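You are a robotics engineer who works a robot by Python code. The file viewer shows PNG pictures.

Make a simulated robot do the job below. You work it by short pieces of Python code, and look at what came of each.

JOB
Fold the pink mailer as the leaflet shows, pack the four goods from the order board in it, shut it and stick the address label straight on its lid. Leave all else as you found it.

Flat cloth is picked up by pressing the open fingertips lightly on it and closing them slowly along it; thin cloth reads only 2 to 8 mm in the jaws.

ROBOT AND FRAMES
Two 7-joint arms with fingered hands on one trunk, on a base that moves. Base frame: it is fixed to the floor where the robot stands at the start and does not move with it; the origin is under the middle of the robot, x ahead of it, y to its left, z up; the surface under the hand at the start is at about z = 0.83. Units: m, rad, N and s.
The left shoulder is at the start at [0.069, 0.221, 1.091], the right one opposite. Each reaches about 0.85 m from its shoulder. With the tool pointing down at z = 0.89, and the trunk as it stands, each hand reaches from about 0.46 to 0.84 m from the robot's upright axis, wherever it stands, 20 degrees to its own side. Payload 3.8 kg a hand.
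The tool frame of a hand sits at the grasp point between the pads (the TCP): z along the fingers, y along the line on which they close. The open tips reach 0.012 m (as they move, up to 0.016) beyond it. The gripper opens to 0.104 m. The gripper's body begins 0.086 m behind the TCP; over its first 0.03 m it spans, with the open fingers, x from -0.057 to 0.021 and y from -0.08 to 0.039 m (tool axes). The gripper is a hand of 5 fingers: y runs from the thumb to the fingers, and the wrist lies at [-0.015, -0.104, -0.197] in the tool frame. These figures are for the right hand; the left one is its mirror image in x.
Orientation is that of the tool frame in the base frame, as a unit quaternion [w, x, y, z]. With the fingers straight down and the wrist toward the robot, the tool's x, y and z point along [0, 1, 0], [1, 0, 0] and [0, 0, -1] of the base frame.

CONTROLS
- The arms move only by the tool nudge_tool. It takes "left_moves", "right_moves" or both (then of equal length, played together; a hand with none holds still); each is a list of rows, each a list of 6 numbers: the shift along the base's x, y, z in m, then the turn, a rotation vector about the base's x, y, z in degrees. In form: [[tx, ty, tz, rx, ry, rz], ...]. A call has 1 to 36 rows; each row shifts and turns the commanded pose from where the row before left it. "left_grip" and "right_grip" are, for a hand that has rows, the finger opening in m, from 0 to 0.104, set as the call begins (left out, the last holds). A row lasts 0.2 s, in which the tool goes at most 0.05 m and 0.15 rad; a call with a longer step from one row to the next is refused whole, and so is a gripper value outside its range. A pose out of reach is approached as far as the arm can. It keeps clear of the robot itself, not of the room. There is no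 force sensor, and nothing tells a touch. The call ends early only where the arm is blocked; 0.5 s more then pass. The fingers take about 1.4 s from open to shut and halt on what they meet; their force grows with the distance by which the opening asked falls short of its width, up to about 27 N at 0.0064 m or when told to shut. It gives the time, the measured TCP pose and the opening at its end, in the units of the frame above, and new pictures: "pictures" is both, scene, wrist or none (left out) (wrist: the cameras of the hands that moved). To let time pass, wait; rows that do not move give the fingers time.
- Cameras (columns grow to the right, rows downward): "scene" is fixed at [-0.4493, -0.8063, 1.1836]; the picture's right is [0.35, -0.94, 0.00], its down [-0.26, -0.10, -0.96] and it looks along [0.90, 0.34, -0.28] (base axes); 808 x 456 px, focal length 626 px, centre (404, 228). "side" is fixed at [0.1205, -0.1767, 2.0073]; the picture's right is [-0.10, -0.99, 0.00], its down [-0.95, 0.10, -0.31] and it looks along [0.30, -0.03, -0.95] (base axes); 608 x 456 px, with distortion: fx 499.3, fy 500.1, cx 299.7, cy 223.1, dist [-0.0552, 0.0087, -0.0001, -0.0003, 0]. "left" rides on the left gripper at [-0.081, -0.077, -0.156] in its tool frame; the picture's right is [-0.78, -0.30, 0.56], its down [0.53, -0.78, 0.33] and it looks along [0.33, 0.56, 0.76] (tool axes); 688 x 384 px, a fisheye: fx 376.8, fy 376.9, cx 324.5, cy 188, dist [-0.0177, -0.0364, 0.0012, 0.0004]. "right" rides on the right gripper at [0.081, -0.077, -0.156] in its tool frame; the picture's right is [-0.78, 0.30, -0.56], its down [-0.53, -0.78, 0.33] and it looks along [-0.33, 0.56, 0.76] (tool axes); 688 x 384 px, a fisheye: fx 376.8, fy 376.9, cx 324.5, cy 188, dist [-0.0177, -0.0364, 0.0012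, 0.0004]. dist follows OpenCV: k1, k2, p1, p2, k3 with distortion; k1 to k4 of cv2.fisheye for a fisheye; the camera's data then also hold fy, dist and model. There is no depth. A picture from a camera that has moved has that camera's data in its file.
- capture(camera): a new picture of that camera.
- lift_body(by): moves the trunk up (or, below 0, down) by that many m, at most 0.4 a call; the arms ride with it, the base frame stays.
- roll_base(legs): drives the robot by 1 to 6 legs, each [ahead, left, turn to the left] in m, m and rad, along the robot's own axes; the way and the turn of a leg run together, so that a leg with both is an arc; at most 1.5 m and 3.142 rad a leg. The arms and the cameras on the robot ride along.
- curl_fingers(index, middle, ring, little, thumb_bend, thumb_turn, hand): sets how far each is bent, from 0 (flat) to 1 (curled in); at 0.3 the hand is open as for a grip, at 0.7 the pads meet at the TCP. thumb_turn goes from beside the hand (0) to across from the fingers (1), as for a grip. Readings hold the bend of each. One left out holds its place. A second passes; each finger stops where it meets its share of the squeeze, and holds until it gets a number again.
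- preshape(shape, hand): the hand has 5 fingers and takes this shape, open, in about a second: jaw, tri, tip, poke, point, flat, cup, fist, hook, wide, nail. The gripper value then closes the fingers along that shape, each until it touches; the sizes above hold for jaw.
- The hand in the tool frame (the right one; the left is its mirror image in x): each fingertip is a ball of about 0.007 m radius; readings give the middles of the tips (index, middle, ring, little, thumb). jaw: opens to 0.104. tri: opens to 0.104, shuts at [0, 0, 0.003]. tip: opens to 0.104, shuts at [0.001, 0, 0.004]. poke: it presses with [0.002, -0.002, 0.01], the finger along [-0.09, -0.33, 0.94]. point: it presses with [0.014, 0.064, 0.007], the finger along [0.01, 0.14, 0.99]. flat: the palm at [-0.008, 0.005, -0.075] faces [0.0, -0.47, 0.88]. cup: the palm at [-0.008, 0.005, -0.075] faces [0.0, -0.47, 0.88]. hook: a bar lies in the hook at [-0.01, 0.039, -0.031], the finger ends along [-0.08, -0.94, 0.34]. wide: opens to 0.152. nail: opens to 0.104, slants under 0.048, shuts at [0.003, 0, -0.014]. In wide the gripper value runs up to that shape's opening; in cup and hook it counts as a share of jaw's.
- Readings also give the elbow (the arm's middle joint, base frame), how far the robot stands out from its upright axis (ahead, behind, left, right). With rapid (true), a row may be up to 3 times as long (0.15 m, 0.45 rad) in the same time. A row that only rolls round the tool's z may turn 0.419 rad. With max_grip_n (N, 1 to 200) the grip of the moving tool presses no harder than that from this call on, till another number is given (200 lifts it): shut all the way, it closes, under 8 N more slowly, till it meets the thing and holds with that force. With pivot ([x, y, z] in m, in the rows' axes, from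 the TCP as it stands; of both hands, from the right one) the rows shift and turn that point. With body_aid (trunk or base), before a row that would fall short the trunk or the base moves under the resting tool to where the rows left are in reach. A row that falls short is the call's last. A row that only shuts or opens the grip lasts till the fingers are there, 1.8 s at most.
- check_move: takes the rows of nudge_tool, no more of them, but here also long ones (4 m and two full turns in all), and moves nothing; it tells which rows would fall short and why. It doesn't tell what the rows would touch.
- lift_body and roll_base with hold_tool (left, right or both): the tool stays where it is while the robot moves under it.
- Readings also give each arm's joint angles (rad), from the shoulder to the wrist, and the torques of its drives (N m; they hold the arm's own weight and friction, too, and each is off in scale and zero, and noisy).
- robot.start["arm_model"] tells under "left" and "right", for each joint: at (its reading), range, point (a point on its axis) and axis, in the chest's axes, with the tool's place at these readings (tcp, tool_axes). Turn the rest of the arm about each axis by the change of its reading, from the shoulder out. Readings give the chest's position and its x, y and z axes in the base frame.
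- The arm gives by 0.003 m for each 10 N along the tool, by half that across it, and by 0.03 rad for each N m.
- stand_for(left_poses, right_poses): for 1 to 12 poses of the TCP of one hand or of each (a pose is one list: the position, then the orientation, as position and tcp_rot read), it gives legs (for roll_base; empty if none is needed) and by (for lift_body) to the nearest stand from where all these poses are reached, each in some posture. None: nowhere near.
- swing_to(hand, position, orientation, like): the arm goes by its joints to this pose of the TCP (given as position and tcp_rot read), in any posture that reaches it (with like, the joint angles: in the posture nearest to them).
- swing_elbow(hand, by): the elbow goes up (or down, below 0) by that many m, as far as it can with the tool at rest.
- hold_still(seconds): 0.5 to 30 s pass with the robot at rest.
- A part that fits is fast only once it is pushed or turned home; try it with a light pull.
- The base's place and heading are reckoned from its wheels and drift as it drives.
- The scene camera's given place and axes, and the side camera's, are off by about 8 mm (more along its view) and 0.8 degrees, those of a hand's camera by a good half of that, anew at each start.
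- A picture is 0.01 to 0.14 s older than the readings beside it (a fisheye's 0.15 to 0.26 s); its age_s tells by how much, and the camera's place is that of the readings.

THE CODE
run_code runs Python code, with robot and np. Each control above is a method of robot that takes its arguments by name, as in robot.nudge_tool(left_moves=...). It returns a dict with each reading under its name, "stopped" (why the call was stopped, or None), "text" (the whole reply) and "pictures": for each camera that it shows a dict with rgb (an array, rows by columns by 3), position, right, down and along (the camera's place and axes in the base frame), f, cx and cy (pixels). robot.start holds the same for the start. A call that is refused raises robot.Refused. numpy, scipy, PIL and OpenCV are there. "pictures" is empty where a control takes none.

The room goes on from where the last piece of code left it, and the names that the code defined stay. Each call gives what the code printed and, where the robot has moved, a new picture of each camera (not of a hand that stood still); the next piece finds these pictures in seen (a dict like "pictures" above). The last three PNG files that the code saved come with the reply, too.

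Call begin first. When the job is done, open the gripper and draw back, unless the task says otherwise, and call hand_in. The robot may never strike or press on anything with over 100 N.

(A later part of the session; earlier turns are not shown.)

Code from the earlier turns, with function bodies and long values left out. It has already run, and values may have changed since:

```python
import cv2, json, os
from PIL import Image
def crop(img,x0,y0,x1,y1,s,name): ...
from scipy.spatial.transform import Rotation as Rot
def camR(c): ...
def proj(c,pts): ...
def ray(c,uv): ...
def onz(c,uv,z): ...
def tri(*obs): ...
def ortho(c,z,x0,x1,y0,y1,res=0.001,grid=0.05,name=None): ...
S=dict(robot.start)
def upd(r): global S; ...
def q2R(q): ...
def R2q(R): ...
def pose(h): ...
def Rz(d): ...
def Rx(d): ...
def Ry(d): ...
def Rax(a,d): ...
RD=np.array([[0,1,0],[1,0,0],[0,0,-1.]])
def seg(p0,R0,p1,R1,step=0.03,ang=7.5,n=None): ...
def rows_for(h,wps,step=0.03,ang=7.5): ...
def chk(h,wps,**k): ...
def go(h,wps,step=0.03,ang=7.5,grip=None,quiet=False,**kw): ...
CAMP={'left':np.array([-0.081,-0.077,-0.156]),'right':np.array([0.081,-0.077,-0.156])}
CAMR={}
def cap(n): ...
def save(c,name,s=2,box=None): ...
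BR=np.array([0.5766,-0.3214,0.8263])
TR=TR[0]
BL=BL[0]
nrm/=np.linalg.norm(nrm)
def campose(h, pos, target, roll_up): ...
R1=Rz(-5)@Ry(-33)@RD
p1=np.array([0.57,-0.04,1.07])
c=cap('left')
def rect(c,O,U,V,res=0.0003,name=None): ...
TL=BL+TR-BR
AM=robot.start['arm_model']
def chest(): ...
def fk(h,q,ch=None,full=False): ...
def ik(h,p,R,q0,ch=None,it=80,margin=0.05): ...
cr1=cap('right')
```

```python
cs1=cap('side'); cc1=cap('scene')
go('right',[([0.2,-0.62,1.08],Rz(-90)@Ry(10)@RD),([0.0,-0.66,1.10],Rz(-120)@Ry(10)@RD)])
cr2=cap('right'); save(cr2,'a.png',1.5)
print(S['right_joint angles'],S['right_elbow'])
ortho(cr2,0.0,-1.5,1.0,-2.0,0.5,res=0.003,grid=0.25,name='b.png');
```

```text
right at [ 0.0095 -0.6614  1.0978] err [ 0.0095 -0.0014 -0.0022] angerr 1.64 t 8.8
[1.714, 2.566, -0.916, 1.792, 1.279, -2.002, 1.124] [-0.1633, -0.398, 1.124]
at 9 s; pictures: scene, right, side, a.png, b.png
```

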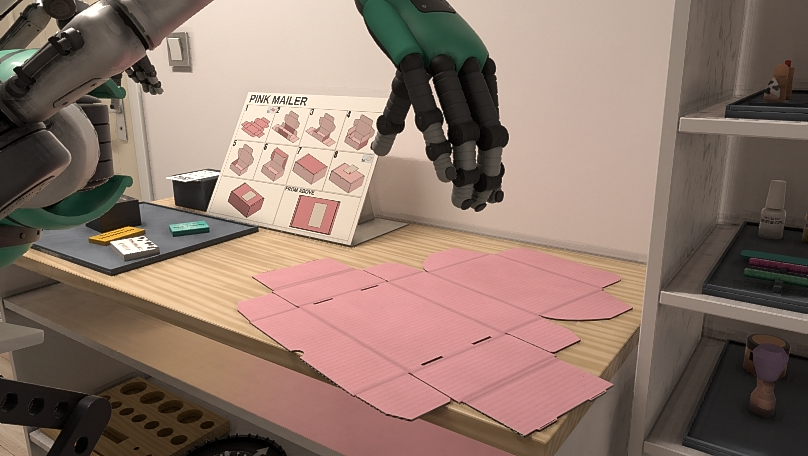

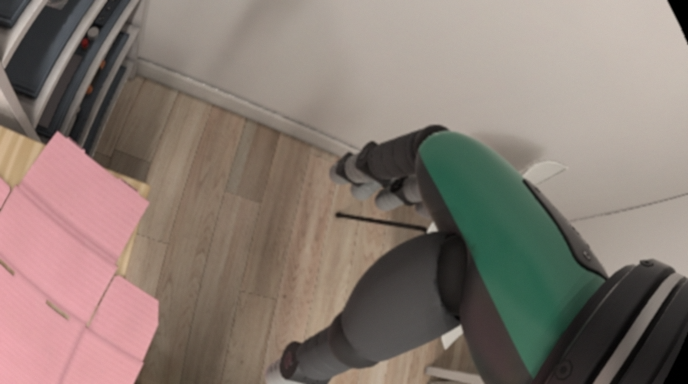

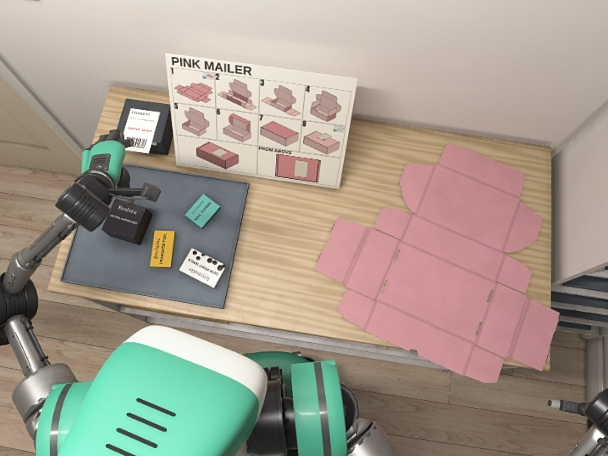

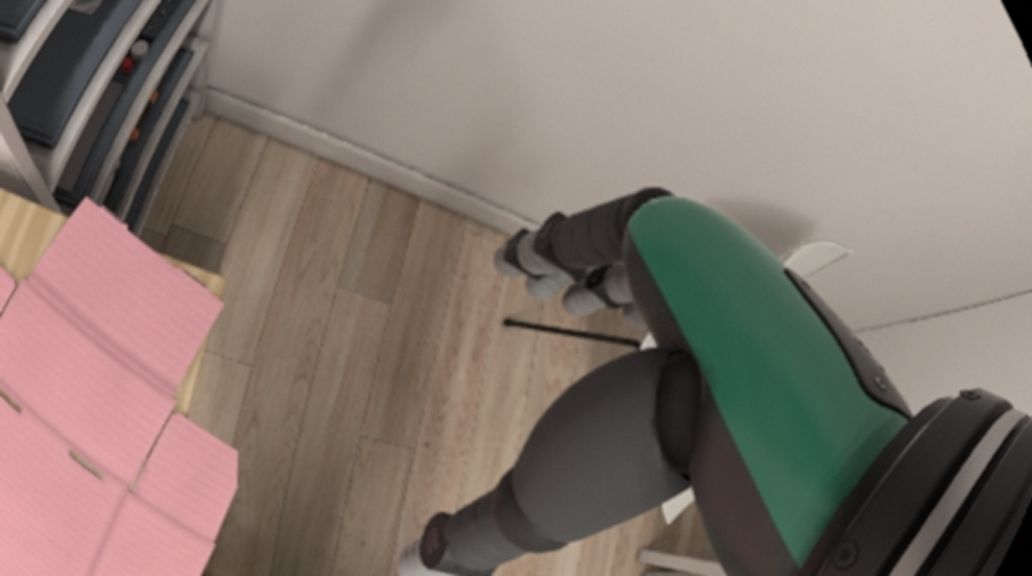

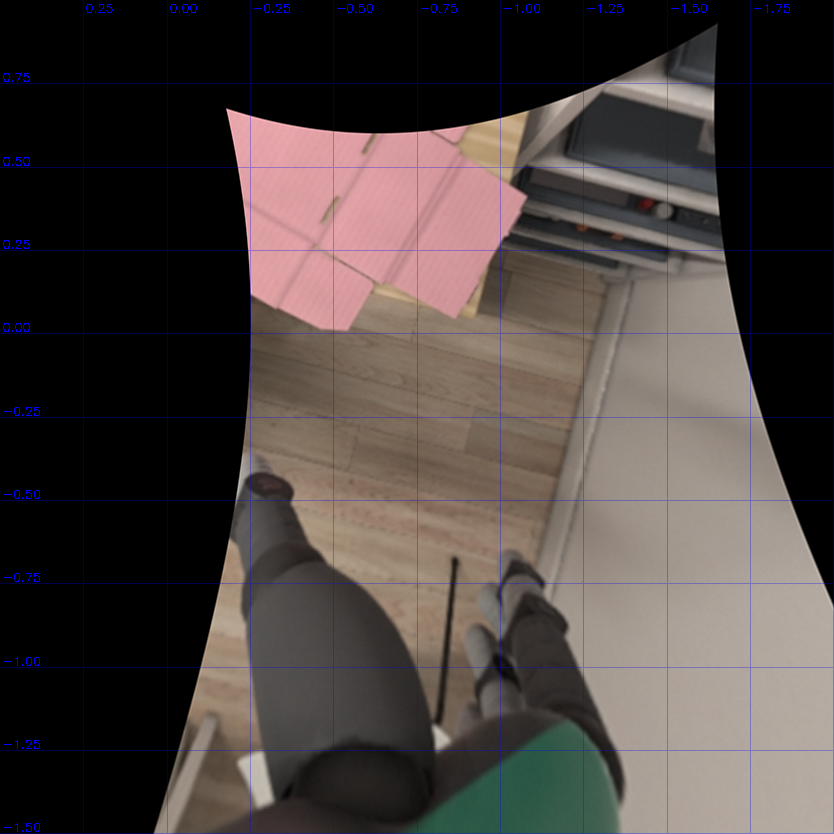

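```python
upd(robot.preshape(shape='fist',hand='right'))
print(S['right_fingertips'],S['right_bend'])
for yaw,pit in((-160,0),(-170,-10),(-180,-10)):
  for pos in([-0.15,-0.62,1.10],[-0.15,-0.55,0.95],[-0.1,-0.6,0.9]):
    R=Rz(yaw)@Ry(pit)@RD
    q,e=ik('right',np.array(pos),R,S['right_joint angles']); print(yaw,pit,pos,q,round(e,4))
cr3=cap('right'); save(cr3,'a.png',1.5)
```

```text
[[0.006, -0.0061, -0.0561], [-0.0082, -0.0077, -0.0535], [-0.0236, -0.011, -0.0569], [-0.0354, -0.0107, -0.0597], [0.0211, 0.0217, -0.0198]] [0.99, 0.97, 0.96, 0.95, 0.89, 0.63]
-160 0 [-0.15, -0.62, 1.1] [ 1.2994  2.5156 -1.1238  1.1169  1.2362 -1.9571  1.2991] 0.1177
-160 0 [-0.15, -0.55, 0.95] [-0.244   2.5156 -1.9363  2.2142  2.8123 -0.0708  1.3351] 0.0783
-160 0 [-0.1, -0.6, 0.9] [-0.2129  2.5156 -1.7714  2.0773  2.8123 -0.254   1.4269] 0.043
-170 -10 [-0.15, -0.62, 1.1] [ 1.0699  2.5156 -1.2925  1.2237  1.3667 -1.9571  1.6339] 0.1139
-170 -10 [-0.15, -0.55, 0.95] [-0.4305  2.5156 -1.8274  2.1992  2.8123 -0.2018  1.5593] 0.0602
-170 -10 [-0.1, -0.6, 0.9] [-0.4498  2.5156 -1.6269  2.056   2.8123 -0.3877  1.6935] 0.0345
-180 -10 [-0.15, -0.62, 1.1] [ 0.9214  2.5156 -1.3843  1.1879  1.5564 -1.9571  1.7759] 0.1006
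-180 -10 [-0.15, -0.55, 0.95] [-0.3752  2.5156 -1.8204  2.0805  2.8123 -0.486   1.6566] 0.0531
-180 -10 [-0.1, -0.6, 0.9] [-0.413   2.5156 -1.6167  1.987   2.8123 -0.589   1.8104] 0.0243
at 10 s; pictures: scene, right, side, a.png
```

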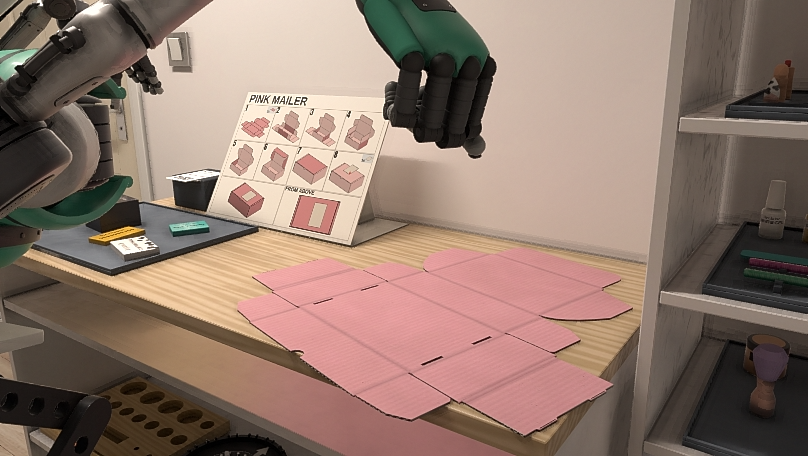

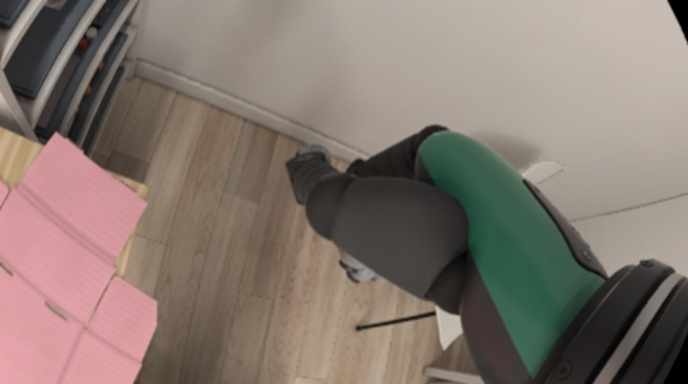

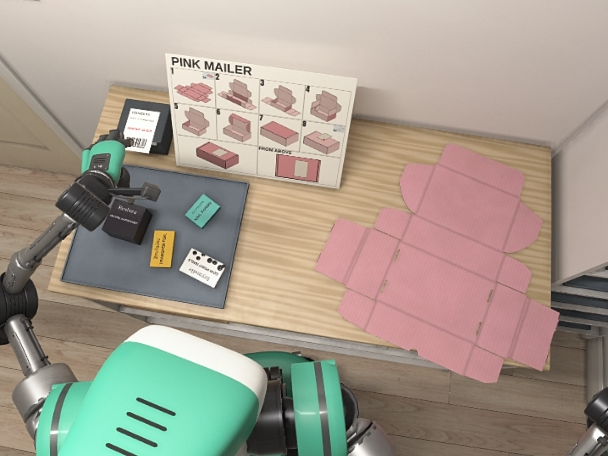

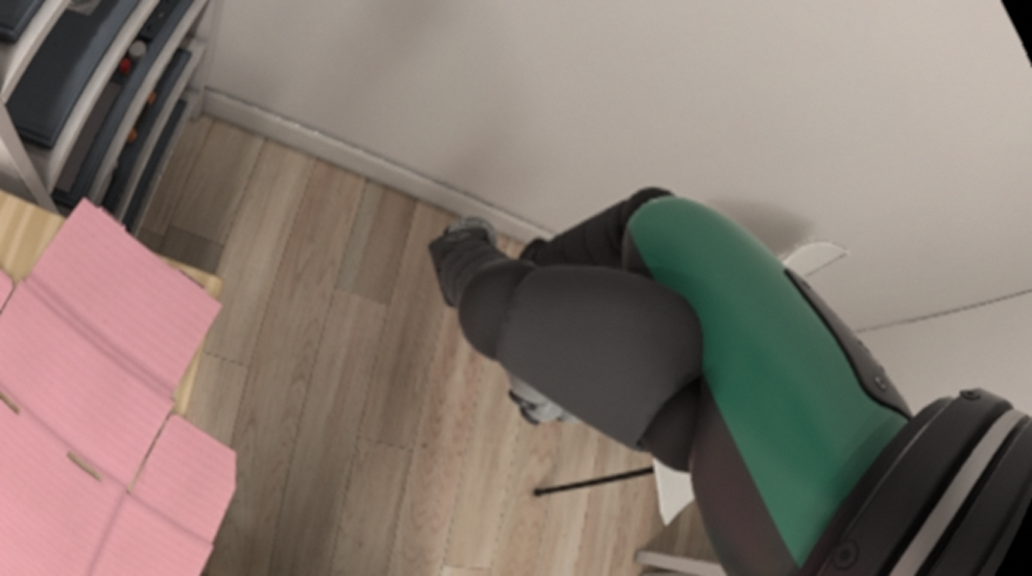

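```python
print(onz(cr3,[(358,328),(428,372)],0))
upd(robot.preshape(shape='jaw',hand='right'))
best=[]
for yaw in(-70,-90,-110):
  for pit in(20,40):
    for roll in(-50,-30,30,50):
      R=Rz(yaw)@Rx(roll)@Ry(pit)@RD; pos=np.array([-0.02,-0.62,1.08])
      q,e=ik('right',pos,R,S['right_joint angles'])
      c=dict(cr3); c['position']=pos+R@CAMP['right']; c['right'],c['down'],c['along']=CAMR['right']@R.T
      print(yaw,pit,roll,round(e,4),proj(c,[[-0.6,-0.2,0],[-0.6,-0.6,0],[-0.6,0.1,0]]).round().tolist())
```

```text
[[-0.7628 -0.3977  0.    ]
 [-1.1634 -0.1144  0.    ]]
-70 20 -50 0.0477 [[-23.0, 273.0], [42.0, 192.0], [-52.0, 327.0]]
-70 20 -30 0.0473 [[66.0, 327.0], [137.0, 254.0], [25.0, 374.0]]
-70 20 30 0.0381 [[354.0, 484.0], [440.0, 416.0], [292.0, 520.0]]
-70 20 50 0.0352 [[445.0, 529.0], [540.0, 456.0], [377.0, 564.0]]
-70 40 -50 0.0252 [[28.0, 178.0], [101.0, 95.0], [-11.0, 237.0]]
-70 40 -30 0.0282 [[118.0, 224.0], [196.0, 154.0], [70.0, 272.0]]
-70 40 30 0.022 [[370.0, 406.0], [465.0, 353.0], [306.0, 434.0]]
-70 40 50 0.0147 [[441.0, 475.0], [544.0, 423.0], [370.0, 498.0]]
-90 20 -50 0.0364 [[26.0, 246.0], [77.0, 147.0], [3.0, 312.0]]
-90 20 -30 0.0464 [[122.0, 304.0], [171.0, 212.0], [94.0, 365.0]]
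-90 20 30 0.0492 [[421.0, 464.0], [476.0, 371.0], [378.0, 519.0]]
-90 20 50 0.0426 [[516.0, 505.0], [578.0, 407.0], [465.0, 559.0]]
-90 40 -50 0.0116 [[83.0, 147.0], [140.0, 50.0], [54.0, 213.0]]
-90 40 -30 0.0235 [[177.0, 202.0], [234.0, 114.0], [143.0, 261.0]]
-90 40 30 0.0391 [[437.0, 399.0], [509.0, 316.0], [385.0, 447.0]]
-90 40 50 0.0388 [[509.0, 469.0], [591.0, 383.0], [448.0, 515.0]]
-110 20 -50 0.0231 [[72.0, 202.0], [104.0, 95.0], [59.0, 273.0]]
-110 20 -30 0.0431 [[169.0, 265.0], [194.0, 162.0], [157.0, 332.0]]
-110 20 30 0.0621 [[477.0, 422.0], [494.0, 317.0], [459.0, 487.0]]
-110 20 50 0.0497 [[575.0, 458.0], [596.0, 349.0], [549.0, 522.0]]
-110 40 -50 0.0 [[133.0, 103.0], [169.0, -0.0], [117.0, 171.0]]
-110 40 -30 0.0194 [[228.0, 165.0], [261.0, 66.0], [210.0, 229.0]]
-110 40 30 0.0552 [[498.0, 369.0], [537.0, 266.0], [465.0, 432.0]]
-110 40 50 0.0501 [[574.0, 437.0], [622.0, 329.0], [531.0, 500.0]]
at 11 s; pictures: scene, right, side
```

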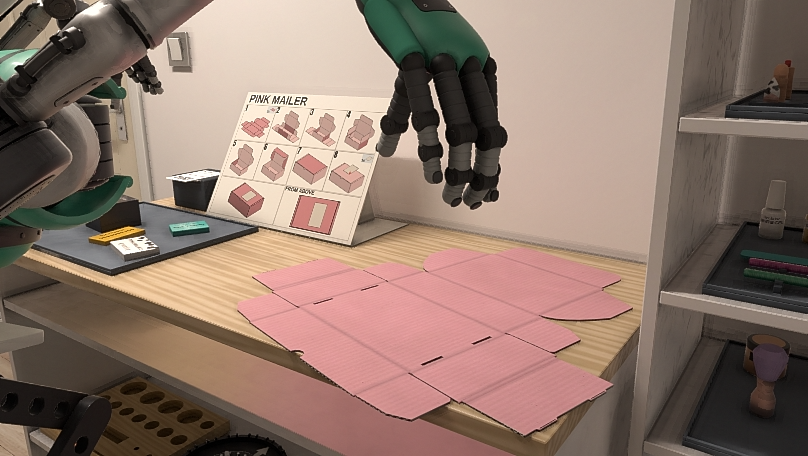

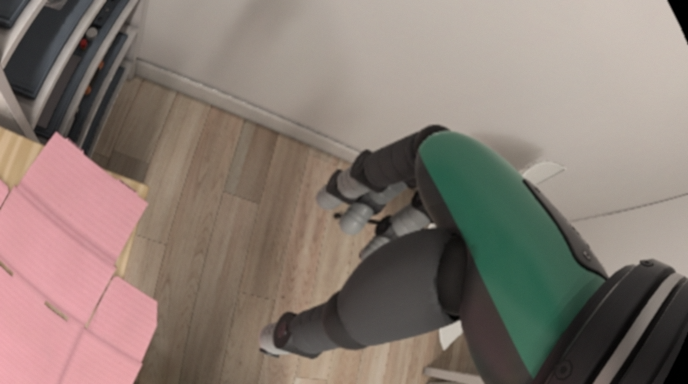

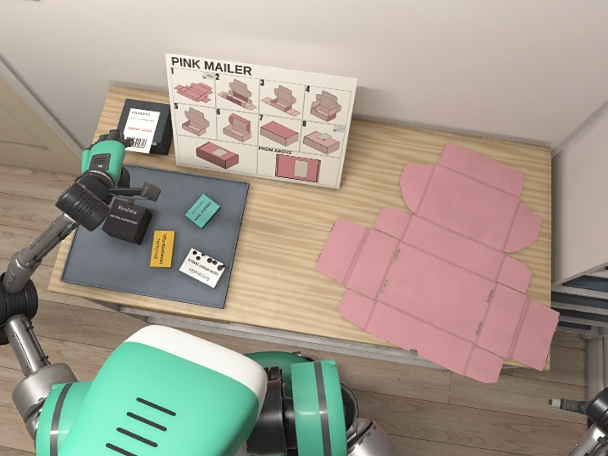

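```python
go('right',[([-0.0,-0.62,1.08],Rz(-110)@Rx(-42)@Ry(35)@RD)])
cr4=cap('right'); save(cr4,'a.png',1.5)
ortho(cr4,0.0,-1.5,0.5,-1.3,1.0,res=0.003,grid=0.25,name='b.png');
print(S['stands out'])
```

```text
right at [ 0.0103 -0.6605  1.0974] err [ 0.0103 -0.0405  0.0174] angerr 44.02 t 14.0
[0.624, 0.316, 0.446, 0.732]
at 14 s; pictures: scene, right, side, a.png, b.png
```

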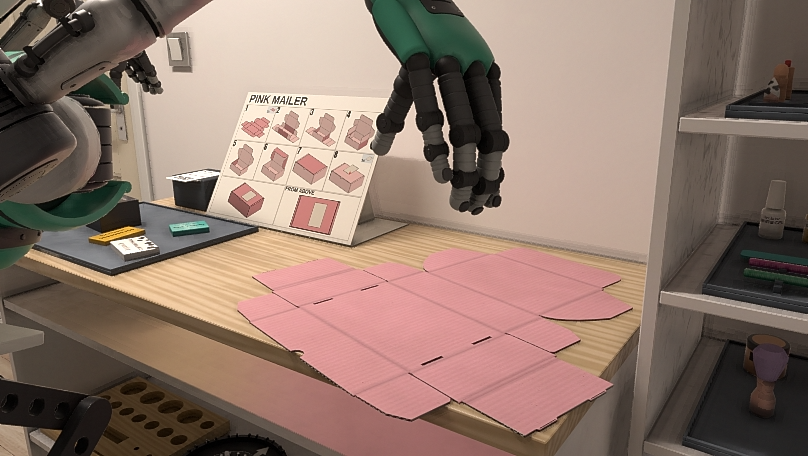

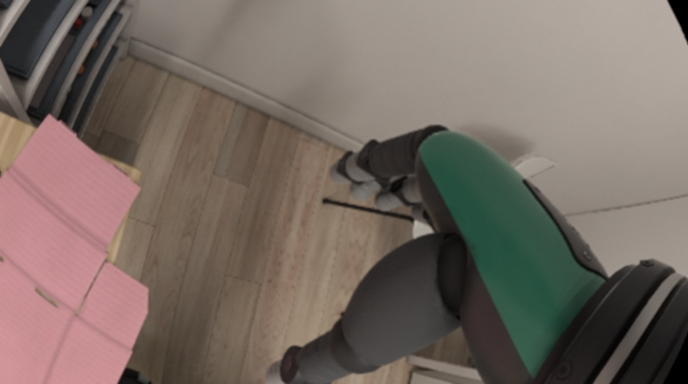

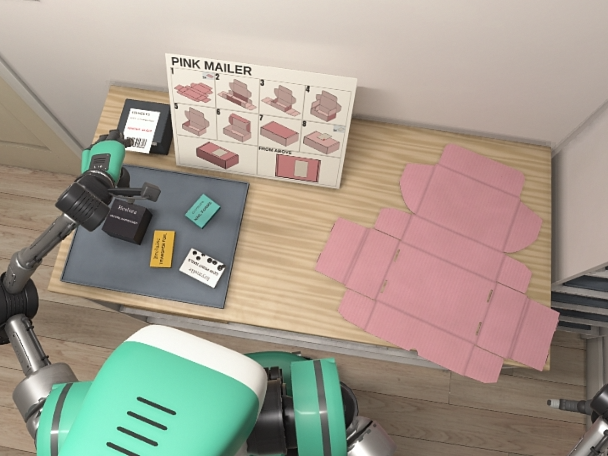

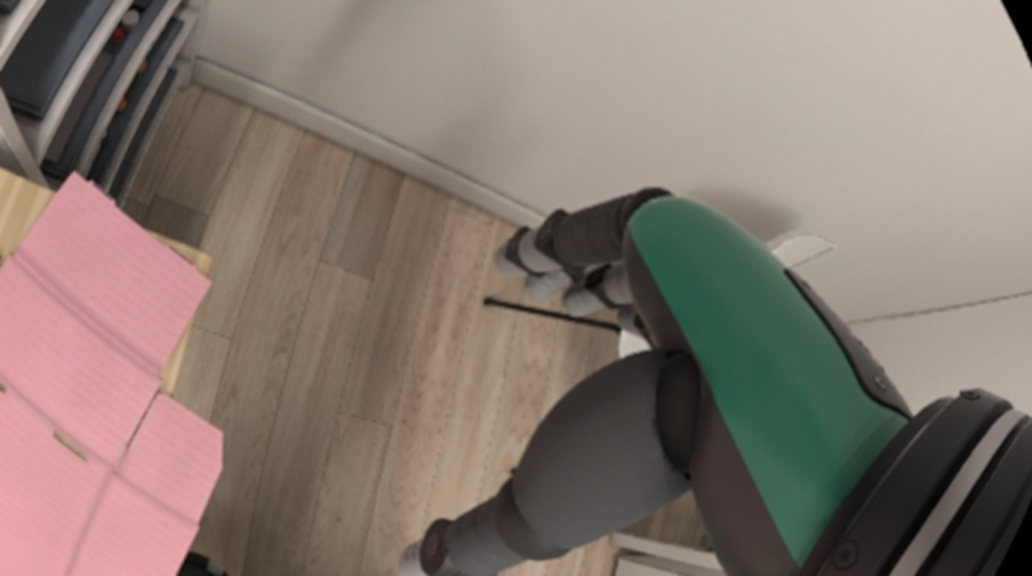

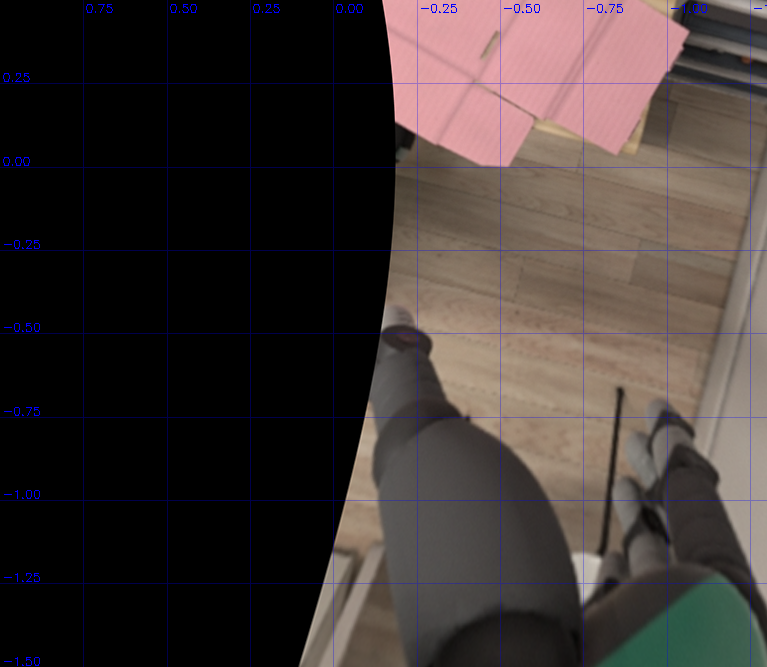

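```python
r=go('right',[([0.12,-0.62,1.10],Rz(-100)@Ry(15)@RD),([0.08,-0.62,1.10],Rz(-110)@Rx(-42)@Ry(35)@RD)])
print(r['text'])
cr4=cap('right'); save(cr4,'a.png',1.5)
ortho(cr4,0.0,-1.5,0.5,-1.3,1.0,res=0.003,grid=0.25,name='b.png');
```

```text
right at [ 0.0785 -0.6184  1.0997] err [-0.0015  0.0016 -0.0003] angerr 0.51 t 18.9
time: 18.9
left_position: [0.5506, 0.1199, 1.1024]
left_tcp_rot: [0.064, 0.704, 0.705, 0.063]
left_finger_gap: 0.1039
left_shape: jaw
left_bend: [0.3, 0.3, 0.3, 0.3, 0.3, 0.97]
left_fingertips: [[-0.0066, 0.0576, 0.0029], [0.0113, 0.0587, 0.0048], [0.0275, 0.06, -0.0004], [0.0433, 0.0568, -0.019], [-0.0006, -0.0586, 0.002]]
left_joint angles: [1.606, 0.604, -0.791, 1.936, 0.85, -1.861, 0.899]
left_joint torques: [13.38, 0.53, 6.01, 0.16, -0.82, 0.7, -0.09]
left_elbow: [0.3215, 0.3693, 1.0681]
right_position: [0.0785, -0.6184, 1.0997]
right_tcp_rot: [-0.335, 0.86, -0.26, -0.284]
right_finger_gap: 0.0965
right_shape: jaw
right_bend: [0.3, 0.3, 0.3, 0.33, 0.34, 0.97]
right_fingertips: [[0.0058, 0.0592, 0.003], [-0.0106, 0.0598, 0.0032], [-0.0278, 0.0603, 0.0015], [-0.0419, 0.0541, -0.0169], [0.0004, -0.0598, 0.0021]]
right_joint angles: [0.557, 2.477, -1.007, 1.351, 2.054, -2.019, 0.923]
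right_joint torques: [0.12, 19.75, 3.07, -5.97, -0.68, -0.7, 0.13]
right_elbow: [0.0109, -0.4242, 1.2945]
right joints allow a turn about the tool's z of: [1.047, -1.745]
trunk travel left (down, up): [-0.175, 0.281]
robot x, y, heading: [-0.0007, 0.0023, 0.003]
stands out: [0.623, 0.316, 0.446, 0.749]
chest position: [0.0283, -0.0002, 1.0989]
chest axes: [[0.9785, 0.0, -0.2064], [0.0, 1.0, 0.0], [0.2064, 0.0, 0.9785]]
at 19 s; pictures: scene, right, side, a.png, b.png
```

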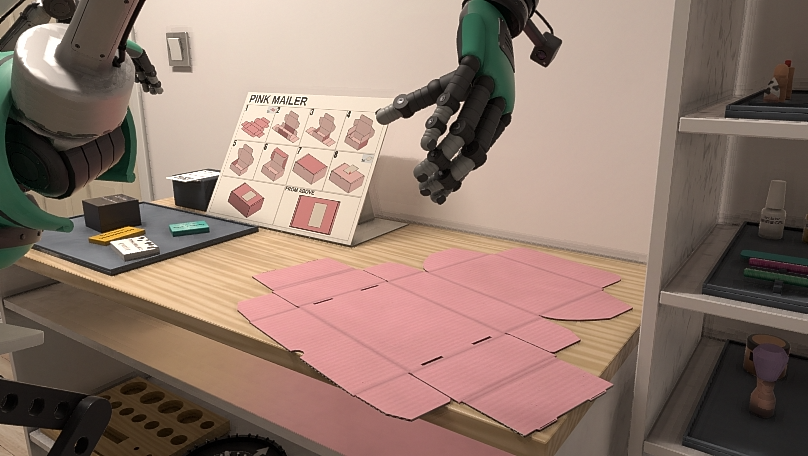

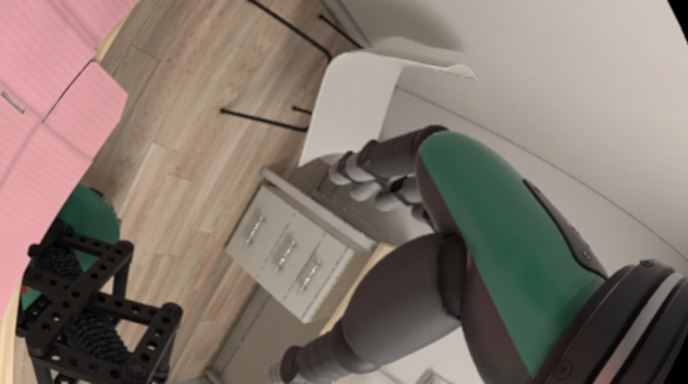

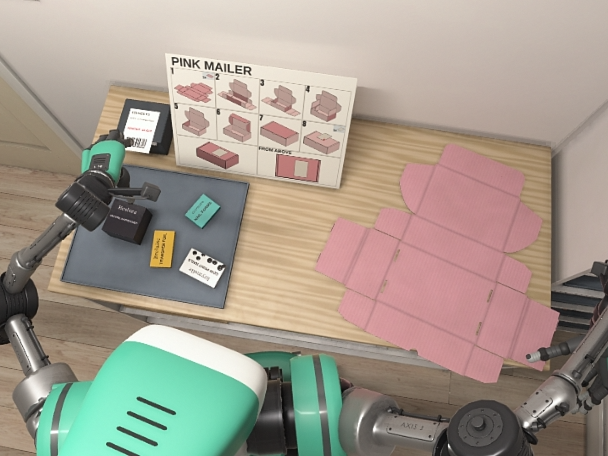

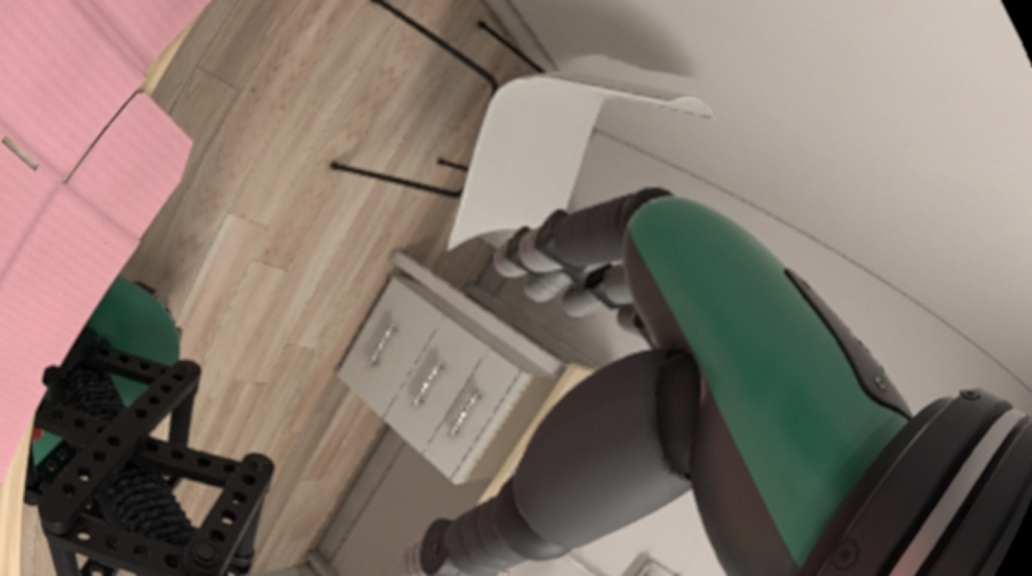

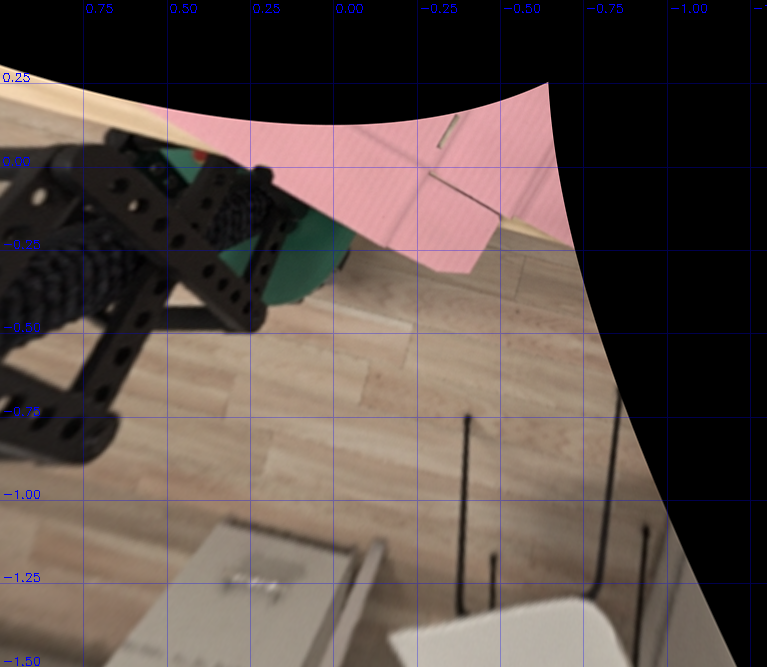

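```python
r=go('right',[([0.14,-0.62,1.10],Rz(-100)@Ry(15)@RD),([0.25,-0.60,1.04],Rz(-60)@Ry(25)@RD)])
cr5=cap('right')
r=go('right',[([0.30,-0.50,1.04],Rz(-50)@Ry(25)@RD)])
cr6=cap('right')
r=go('right',[([0.45,-0.62,1.04],Rz(-50)@Ry(20)@RD)])
cr7=cap('right')
ims=[ortho(c,0.826,0.0,0.7,-0.85,-0.2,res=0.0007,name=n) for c,n in((cr5,'a.png'),(cr6,'b.png'),(cr7,'c.png'))]
```

```text
right at [ 0.2499 -0.6003  1.0379] err [-0.0001 -0.0003 -0.0021] angerr 0.48 t 24.2
right at [ 0.3002 -0.5007  1.0409] err [ 0.0002 -0.0007  0.0009] angerr 0.24 t 25.8
right at [ 0.4488 -0.6203  1.0394] err [-0.0012 -0.0003 -0.0006] angerr 0.29 t 27.9
at 28 s; pictures: scene, right, side, a.png, b.png, c.png
```

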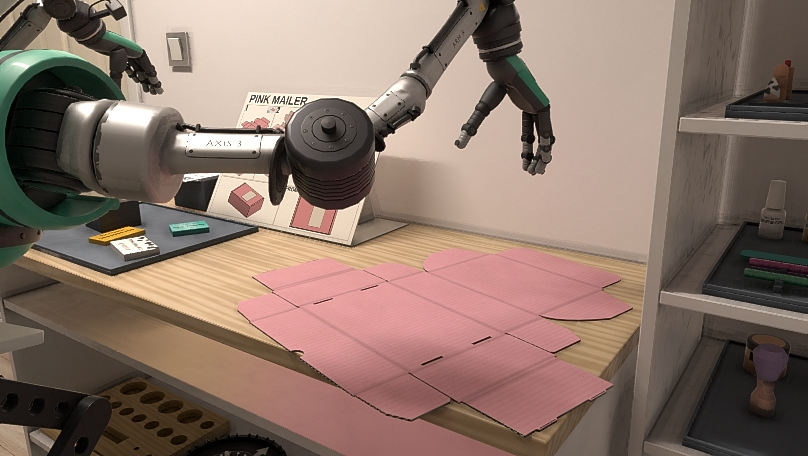

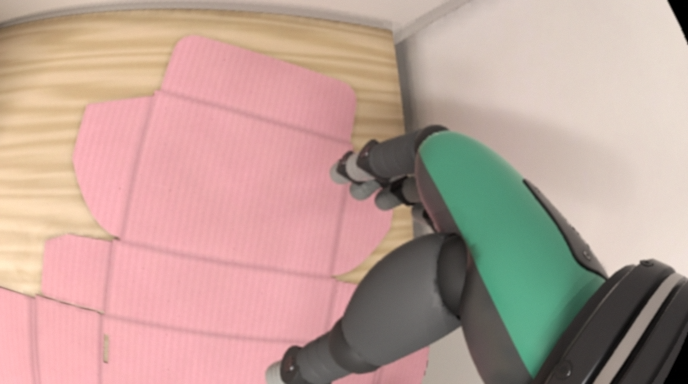

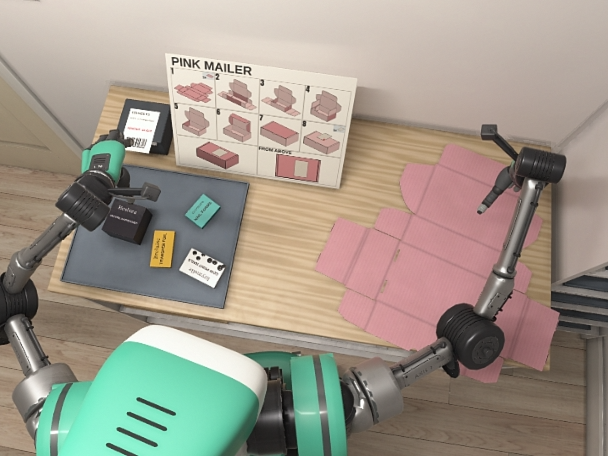

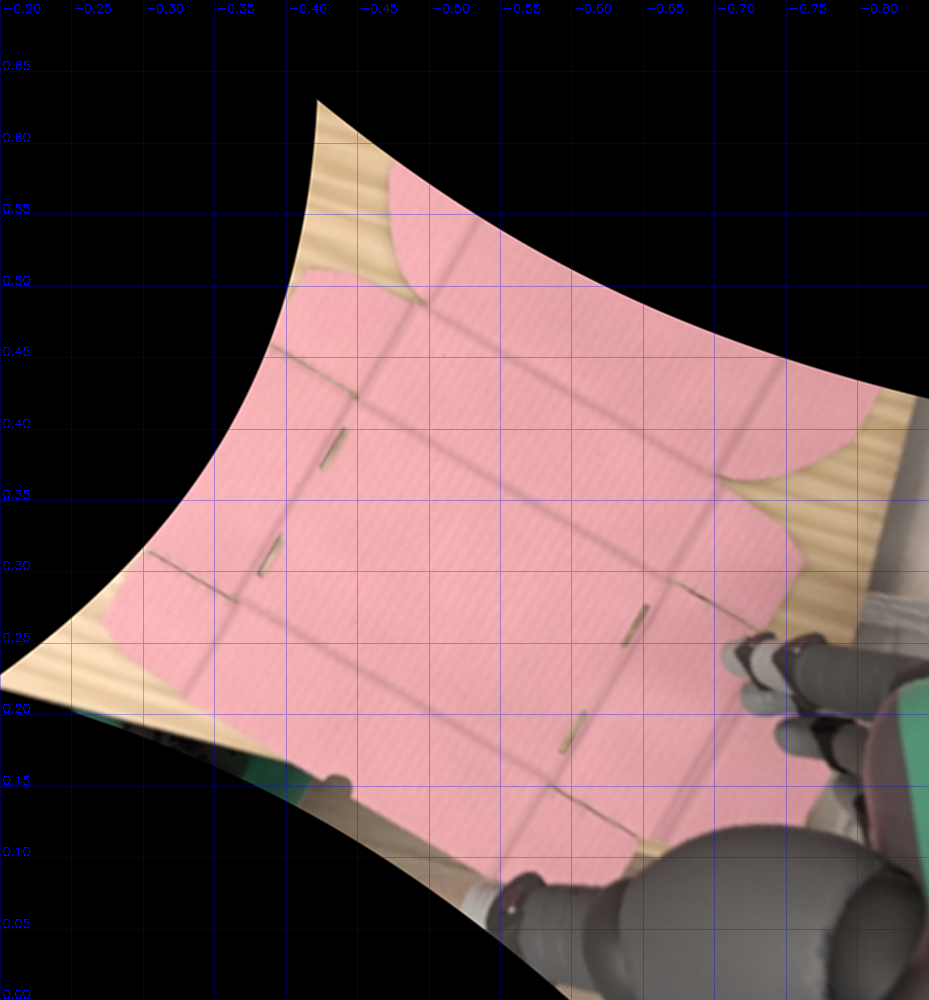

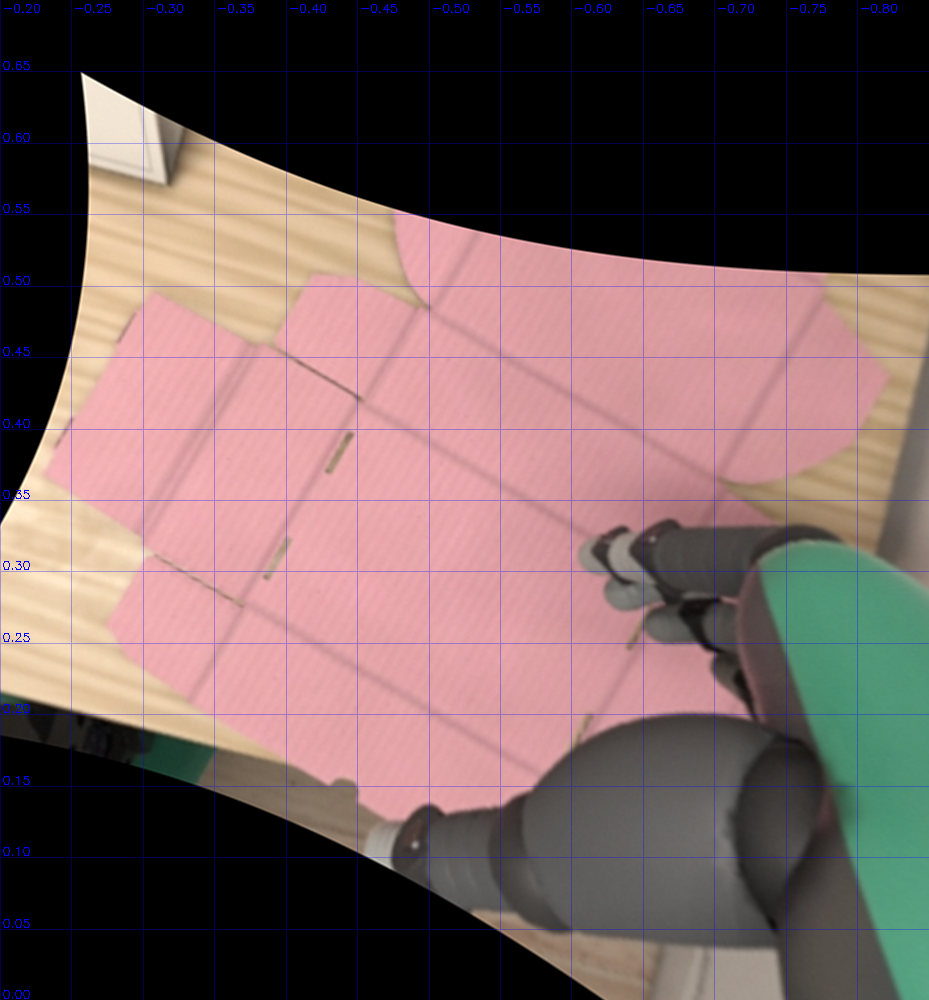

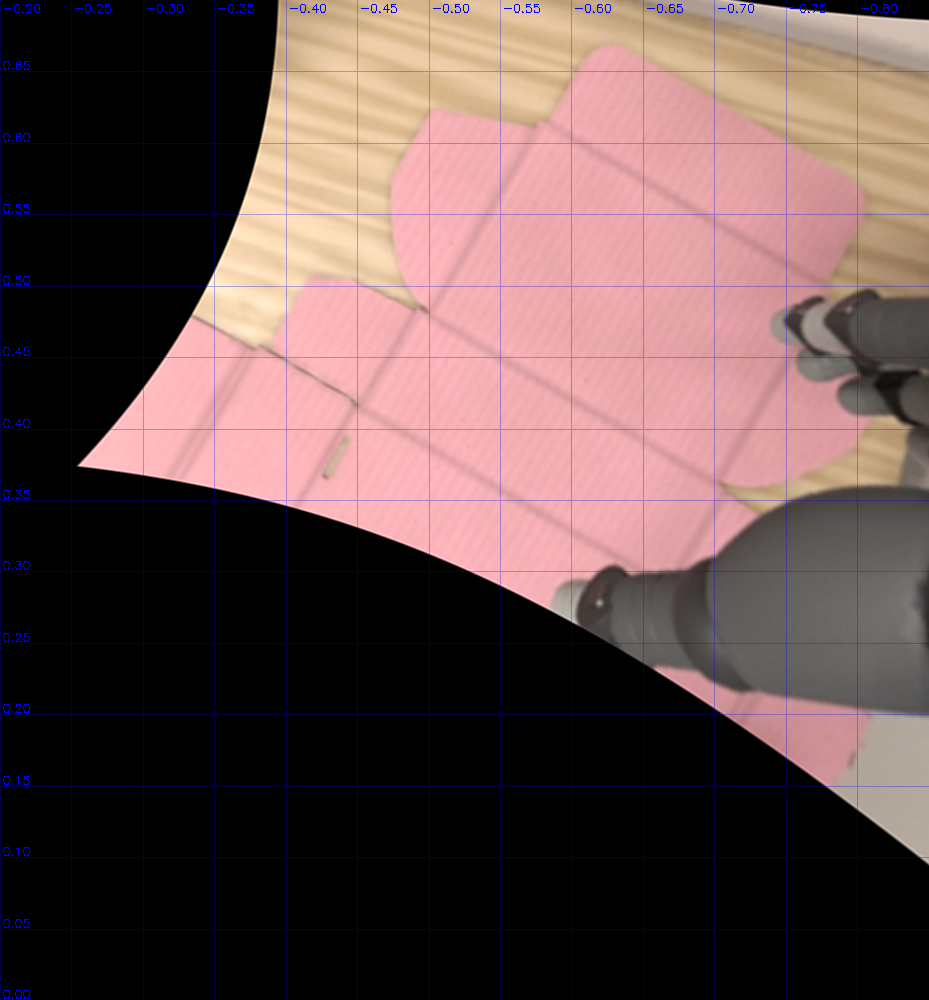

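```python
def go2(wl,wr,step=0.03,ang=7.5,quiet=False,**kw):
    # wl,wr: equal-length lists of (p,R); None = hold
    pl,Rl=pose('left'); pr,Rr=pose('right'); L=[];Rw=[]
    for a,b in zip(wl,wr):
        a=(pl,Rl) if a is None else (pl if a[0] is None else np.array(a[0],float),Rl if a[1] is None else a[1])
        b=(pr,Rr) if b is None else (pr if b[0] is None else np.array(b[0],float),Rr if b[1] is None else b[1])
        n=max(len(seg(pl,Rl,*a,step,ang)),len(seg(pr,Rr,*b,step,ang)))
        L+=seg(pl,Rl,*a,n=n); Rw+=seg(pr,Rr,*b,n=n); (pl,Rl),(pr,Rr)=a,b
    for i in range(0,len(L),36):
        r=upd(robot.nudge_tool(left_moves=L[i:i+36],right_moves=Rw[i:i+36],**kw))
        if r['stopped']: break
    if not quiet:
        for h,p1,R1 in(('left',pl,Rl),('right',pr,Rr)):
            p,R=pose(h); print(h,'at',p,'err',p-p1,'ang',np.round(np.degrees(Rot.from_matrix(R@R1.T).magnitude()),2))
    return r
go2([([0.52,0.2,1.10],Ry(-20)@RD)],[([0.48,-0.3,1.10],Ry(-20)@RD)])
r=upd(robot.lift_body(by=0.15)); print(r['text'])
r=upd(robot.roll_base(legs=[[-0.196,0,0],[0,-0.24,0],[0,0,-0.256]])); print(r['text'])
```

```text
left at [0.518  0.2007 1.0974] err [-0.002   0.0007 -0.0026] ang 0.49
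right at [ 0.479  -0.3002  1.1035] err [-0.001  -0.0002  0.0035] ang 0.48
time: 35.4
left_position: [0.5183, 0.2001, 1.2466]
left_tcp_rot: [0.12, 0.697, 0.697, 0.123]
left_finger_gap: 0.1039
left_shape: jaw
left_bend: [0.3, 0.3, 0.3, 0.3, 0.3, 0.97]
left_fingertips: [[-0.0066, 0.0576, 0.0029], [0.0113, 0.0587, 0.0048], [0.0275, 0.06, -0.0004], [0.0433, 0.0568, -0.019], [-0.0006, -0.0586, 0.002]]
left_joint angles: [1.141, 0.801, -0.531, 2.105, 0.735, -1.689, 0.733]
left_joint torques: [12.12, 1.79, 5.94, -0.11, -0.66, 0.81, -0.08]
left_elbow: [0.2261, 0.4189, 1.1744]
right_position: [0.4815, -0.2986, 1.2497]
right_tcp_rot: [0.122, 0.696, 0.697, 0.12]
right_finger_gap: 0.0965
right_shape: jaw
right_bend: [0.3, 0.3, 0.3, 0.33, 0.34, 0.97]
right_fingertips: [[0.0058, 0.0592, 0.003], [-0.0106, 0.0598, 0.0032], [-0.0269, 0.0601, 0.0013], [-0.0419, 0.0541, -0.0169], [0.0004, -0.0598, 0.0021]]
right_joint angles: [0.915, 1.23, -0.278, 2.178, 1.058, -1.45, 0.665]
right_joint torques: [7.34, 7.93, 5.08, -0.53, -0.68, 1.02, 0.04]
right_elbow: [0.1233, -0.4931, 1.2043]
trunk travel left (down, up): [-0.325, 0.131]
robot x, y, heading: [-0.0007, 0.0023, 0.003]
stands out: [0.586, 0.316, 0.499, 0.571]
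chest position: [-0.0155, 0.0007, 1.252]
chest axes: [[0.9988, 0.0, -0.049], [0.0, 1.0, -0.0001], [0.049, 0.0001, 0.9988]]
time: 39.6
left_position: [0.3577, -0.1763, 1.249]
left_tcp_rot: [0.135, 0.783, 0.597, 0.107]
left_finger_gap: 0.1039
left_shape: jaw
left_bend: [0.3, 0.3, 0.3, 0.3, 0.3, 0.97]
left_fingertips: [[-0.0066, 0.0576, 0.0029], [0.0113, 0.0587, 0.0048], [0.0275, 0.06, -0.0004], [0.0433, 0.0568, -0.019], [-0.0006, -0.0586, 0.002]]
left_joint angles: [1.145, 0.799, -0.532, 2.103, 0.735, -1.691, 0.733]
left_joint torques: [11.36, 2.64, 6.1, 1.25, -0.75, 0.99, -0.08]
left_elbow: [0.1361, 0.1118, 1.1741]
right_position: [0.1897, -0.6481, 1.2508]
right_tcp_rot: [0.138, 0.784, 0.597, 0.103]
right_finger_gap: 0.0965
right_shape: jaw
right_bend: [0.3, 0.3, 0.3, 0.33, 0.34, 0.97]
right_fingertips: [[0.0058, 0.0592, 0.003], [-0.0106, 0.0598, 0.0032], [-0.0269, 0.0601, 0.0013], [-0.0419, 0.0541, -0.0169], [0.0004, -0.0598, 0.0021]]
right_joint angles: [0.913, 1.234, -0.276, 2.182, 1.058, -1.45, 0.665]
right_joint torques: [7.36, 7.66, 4.75, -0.44, -0.8, 1.0, 0.07]
right_elbow: [-0.2071, -0.7412, 1.2051]
trunk travel left (down, up): [-0.323, 0.133]
robot x, y, heading: [-0.1924, -0.2315, -0.267]
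stands out: [0.586, 0.334, 0.5, 0.571]
chest position: [-0.2087, -0.2276, 1.2519]
chest axes: [[0.963, -0.265, -0.0489], [0.2653, 0.9642, -0.0005], [0.0473, -0.0124, 0.9988]]
at 40 s; pictures: scene, right, left, side
```

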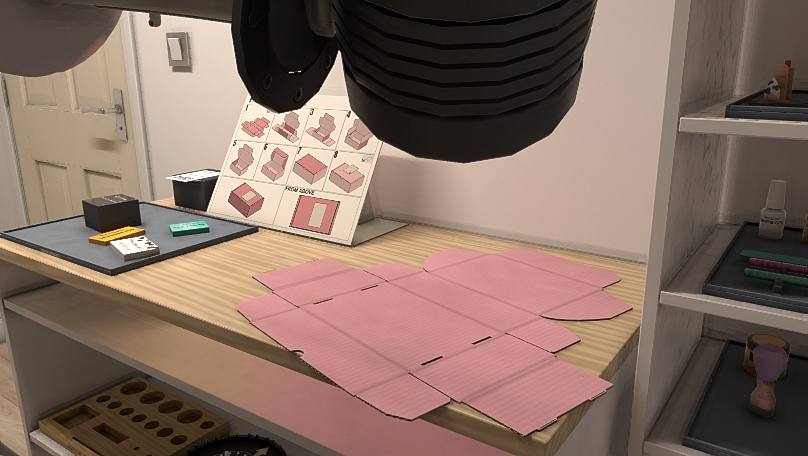

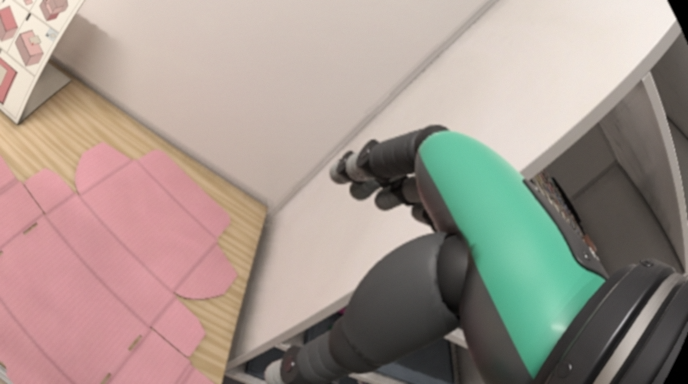

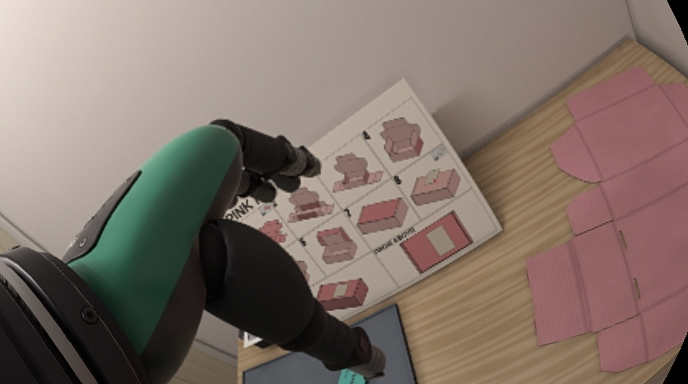

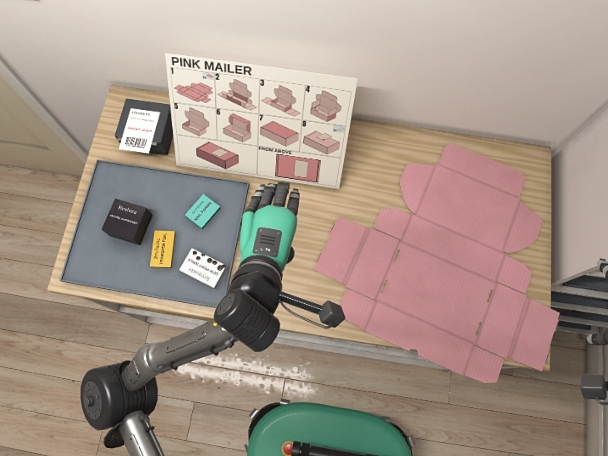

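```python
TH=-14.7; W=Rz(TH)   # base = W @ table
def pose(h): return W.T@np.array(S[h+'_position'],float), W.T@q2R(S[h+'_tcp_rot'])
def chest(): return W.T@np.array(S['chest position'],float), W.T@np.array(S['chest axes'],float).T
def seg(p0,R0,p1,R1,step=0.03,ang=7.5,n=None):
    rv=Rot.from_matrix(R1@R0.T).as_rotvec()*180/np.pi; d=np.array(p1)-p0
    if n is None: n=max(1,int(np.ceil(max(np.linalg.norm(d)/step,np.linalg.norm(rv)/ang)-1e-6)))
    return [[float(a) for a in list(W@d/n)+list(W@rv/n)] for i in range(n)]
COR={k:np.zeros(6) for k in('left','right','side','scene')}
def toT(c,name):
    c=dict(c); c['name']=name
    c['raw']=(W.T@np.array(c['position']), camR(c)@W)
    return fix(c)
def fix(c,cor=None):
    cor=COR[c['name']] if cor is None else cor
    p,Rc=c['raw']; U,_,V=np.linalg.svd(Rc); Rc=U@V; c=dict(c)
    c['position']=p+Rc.T@cor[:3]
    c['right'],c['down'],c['along']=Rot.from_rotvec(cor[3:]).as_matrix()@Rc
    return c
def cap(n):
    r=upd(robot.capture(camera=n)); c=toT(r['pictures'][n],n)
    if n in('left','right'): c['pose']=pose(n); c['tips']=np.array(S[n+'_fingertips'])
    return c
def tips(h):
    p,R=pose(h); return p+np.array(S[h+'_fingertips'])@R.T
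def upd(r):
    global S
    for k,v in r.items():
        if k not in('pictures',): S[k]=v
    if r.get('stopped'): print('STOPPED:',r['stopped'])
    ex=[l for l in r['text'].split('\n') if not any(l.startswith(a) for a in('time:','left_','right_','trunk travel','robot x','stands out','chest','right joints allow','left joints allow'))]
    if ex: print('MSG:',ex)
    return r
print(pose('left')[0],pose('right')[0],chest())
VL=[];VR=[]
for (pl,Rl),(pr,Rr) in [ (([0.40,-0.12,1.08],Rz(0)@Ry(10)@RD),([0.40,-0.52,1.08],Rz(-20)@Ry(15)@RD)),
                         (([0.50,-0.10,1.02],Rz(0)@Ry(10)@RD),([0.54,-0.48,1.00],Rz(0)@Ry(15)@RD)),
                         (([0.33,-0.14,0.97],Rz(-25)@Ry(0)@RD),([0.36,-0.52,0.96],Rz(10)@Ry(10)@RD)),
                         (([0.40,0.02,1.15],Rz(10)@Ry(0)@RD),([0.40,-0.36,1.15],Rz(-10)@Ry(0)@RD))]:
    go2([(pl,Rl)],[(pr,Rr)]); VL.append(cap('left'));VR.append(cap('right'))
cside=cap('side'); cscene=cap('scene')
def mosaic(ims,cols,name,s=1):
    ims=[i['rgb'] if isinstance(i,dict) else i for i in ims]
    h=max(i.shape[0] for i in ims); w=max(i.shape[1] for i in ims); rows=-(-len(ims)//cols)
    M=np.zeros((rows*h,cols*w,3),np.uint8)
    for k,i in enumerate(ims): M[k//cols*h:k//cols*h+i.shape[0],k%cols*w:k%cols*w+i.shape[1]]=i
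    if s!=1: M=cv2.resize(M,None,fx=s,fy=s,interpolation=cv2.INTER_CUBIC)
    Image.fromarray(M).save(name)
mosaic(VL,2,'a.png');mosaic(VR,2,'b.png')
```

```text
[ 0.3907 -0.0798  1.249 ] [ 0.348  -0.5787  1.2508] (array([-0.1441, -0.2731,  1.2519]), array([[ 0.9987,  0.0119,  0.0489],
       [-0.012 ,  1.    ,  0.    ],
       [-0.0489, -0.0005,  0.9988]]))
left at [ 0.4034 -0.1222  1.0782] err [ 0.0034 -0.0022 -0.0018] ang 0.13
right at [ 0.4017 -0.5194  1.0794] err [ 0.0017  0.0006 -0.0006] ang 0.32
MSG: ['taken']
MSG: ['taken']
left at [ 0.4982 -0.0975  1.023 ] err [-0.0018  0.0025  0.003 ] ang 0.16
right at [ 0.5377 -0.4814  1.002 ] err [-0.0023 -0.0014  0.002 ] ang 0.2
MSG: ['taken']
MSG: ['taken']
left at [ 0.3277 -0.139   0.9684] err [-0.0023  0.001  -0.0016] ang 0.11
right at [ 0.3606 -0.5201  0.9581] err [ 0.0006 -0.0001 -0.0019] ang 0.26
MSG: ['taken']
MSG: ['taken']
left at [0.3987 0.0157 1.149 ] err [-0.0013 -0.0043 -0.001 ] ang 0.44
right at [ 0.4011 -0.3597  1.1496] err [ 0.0011  0.0003 -0.0004] ang 0.23
MSG: ['taken']
MSG: ['taken']
MSG: ['taken']
MSG: ['taken']
at 53 s; pictures: scene, right, left, side, a.png, b.png
```

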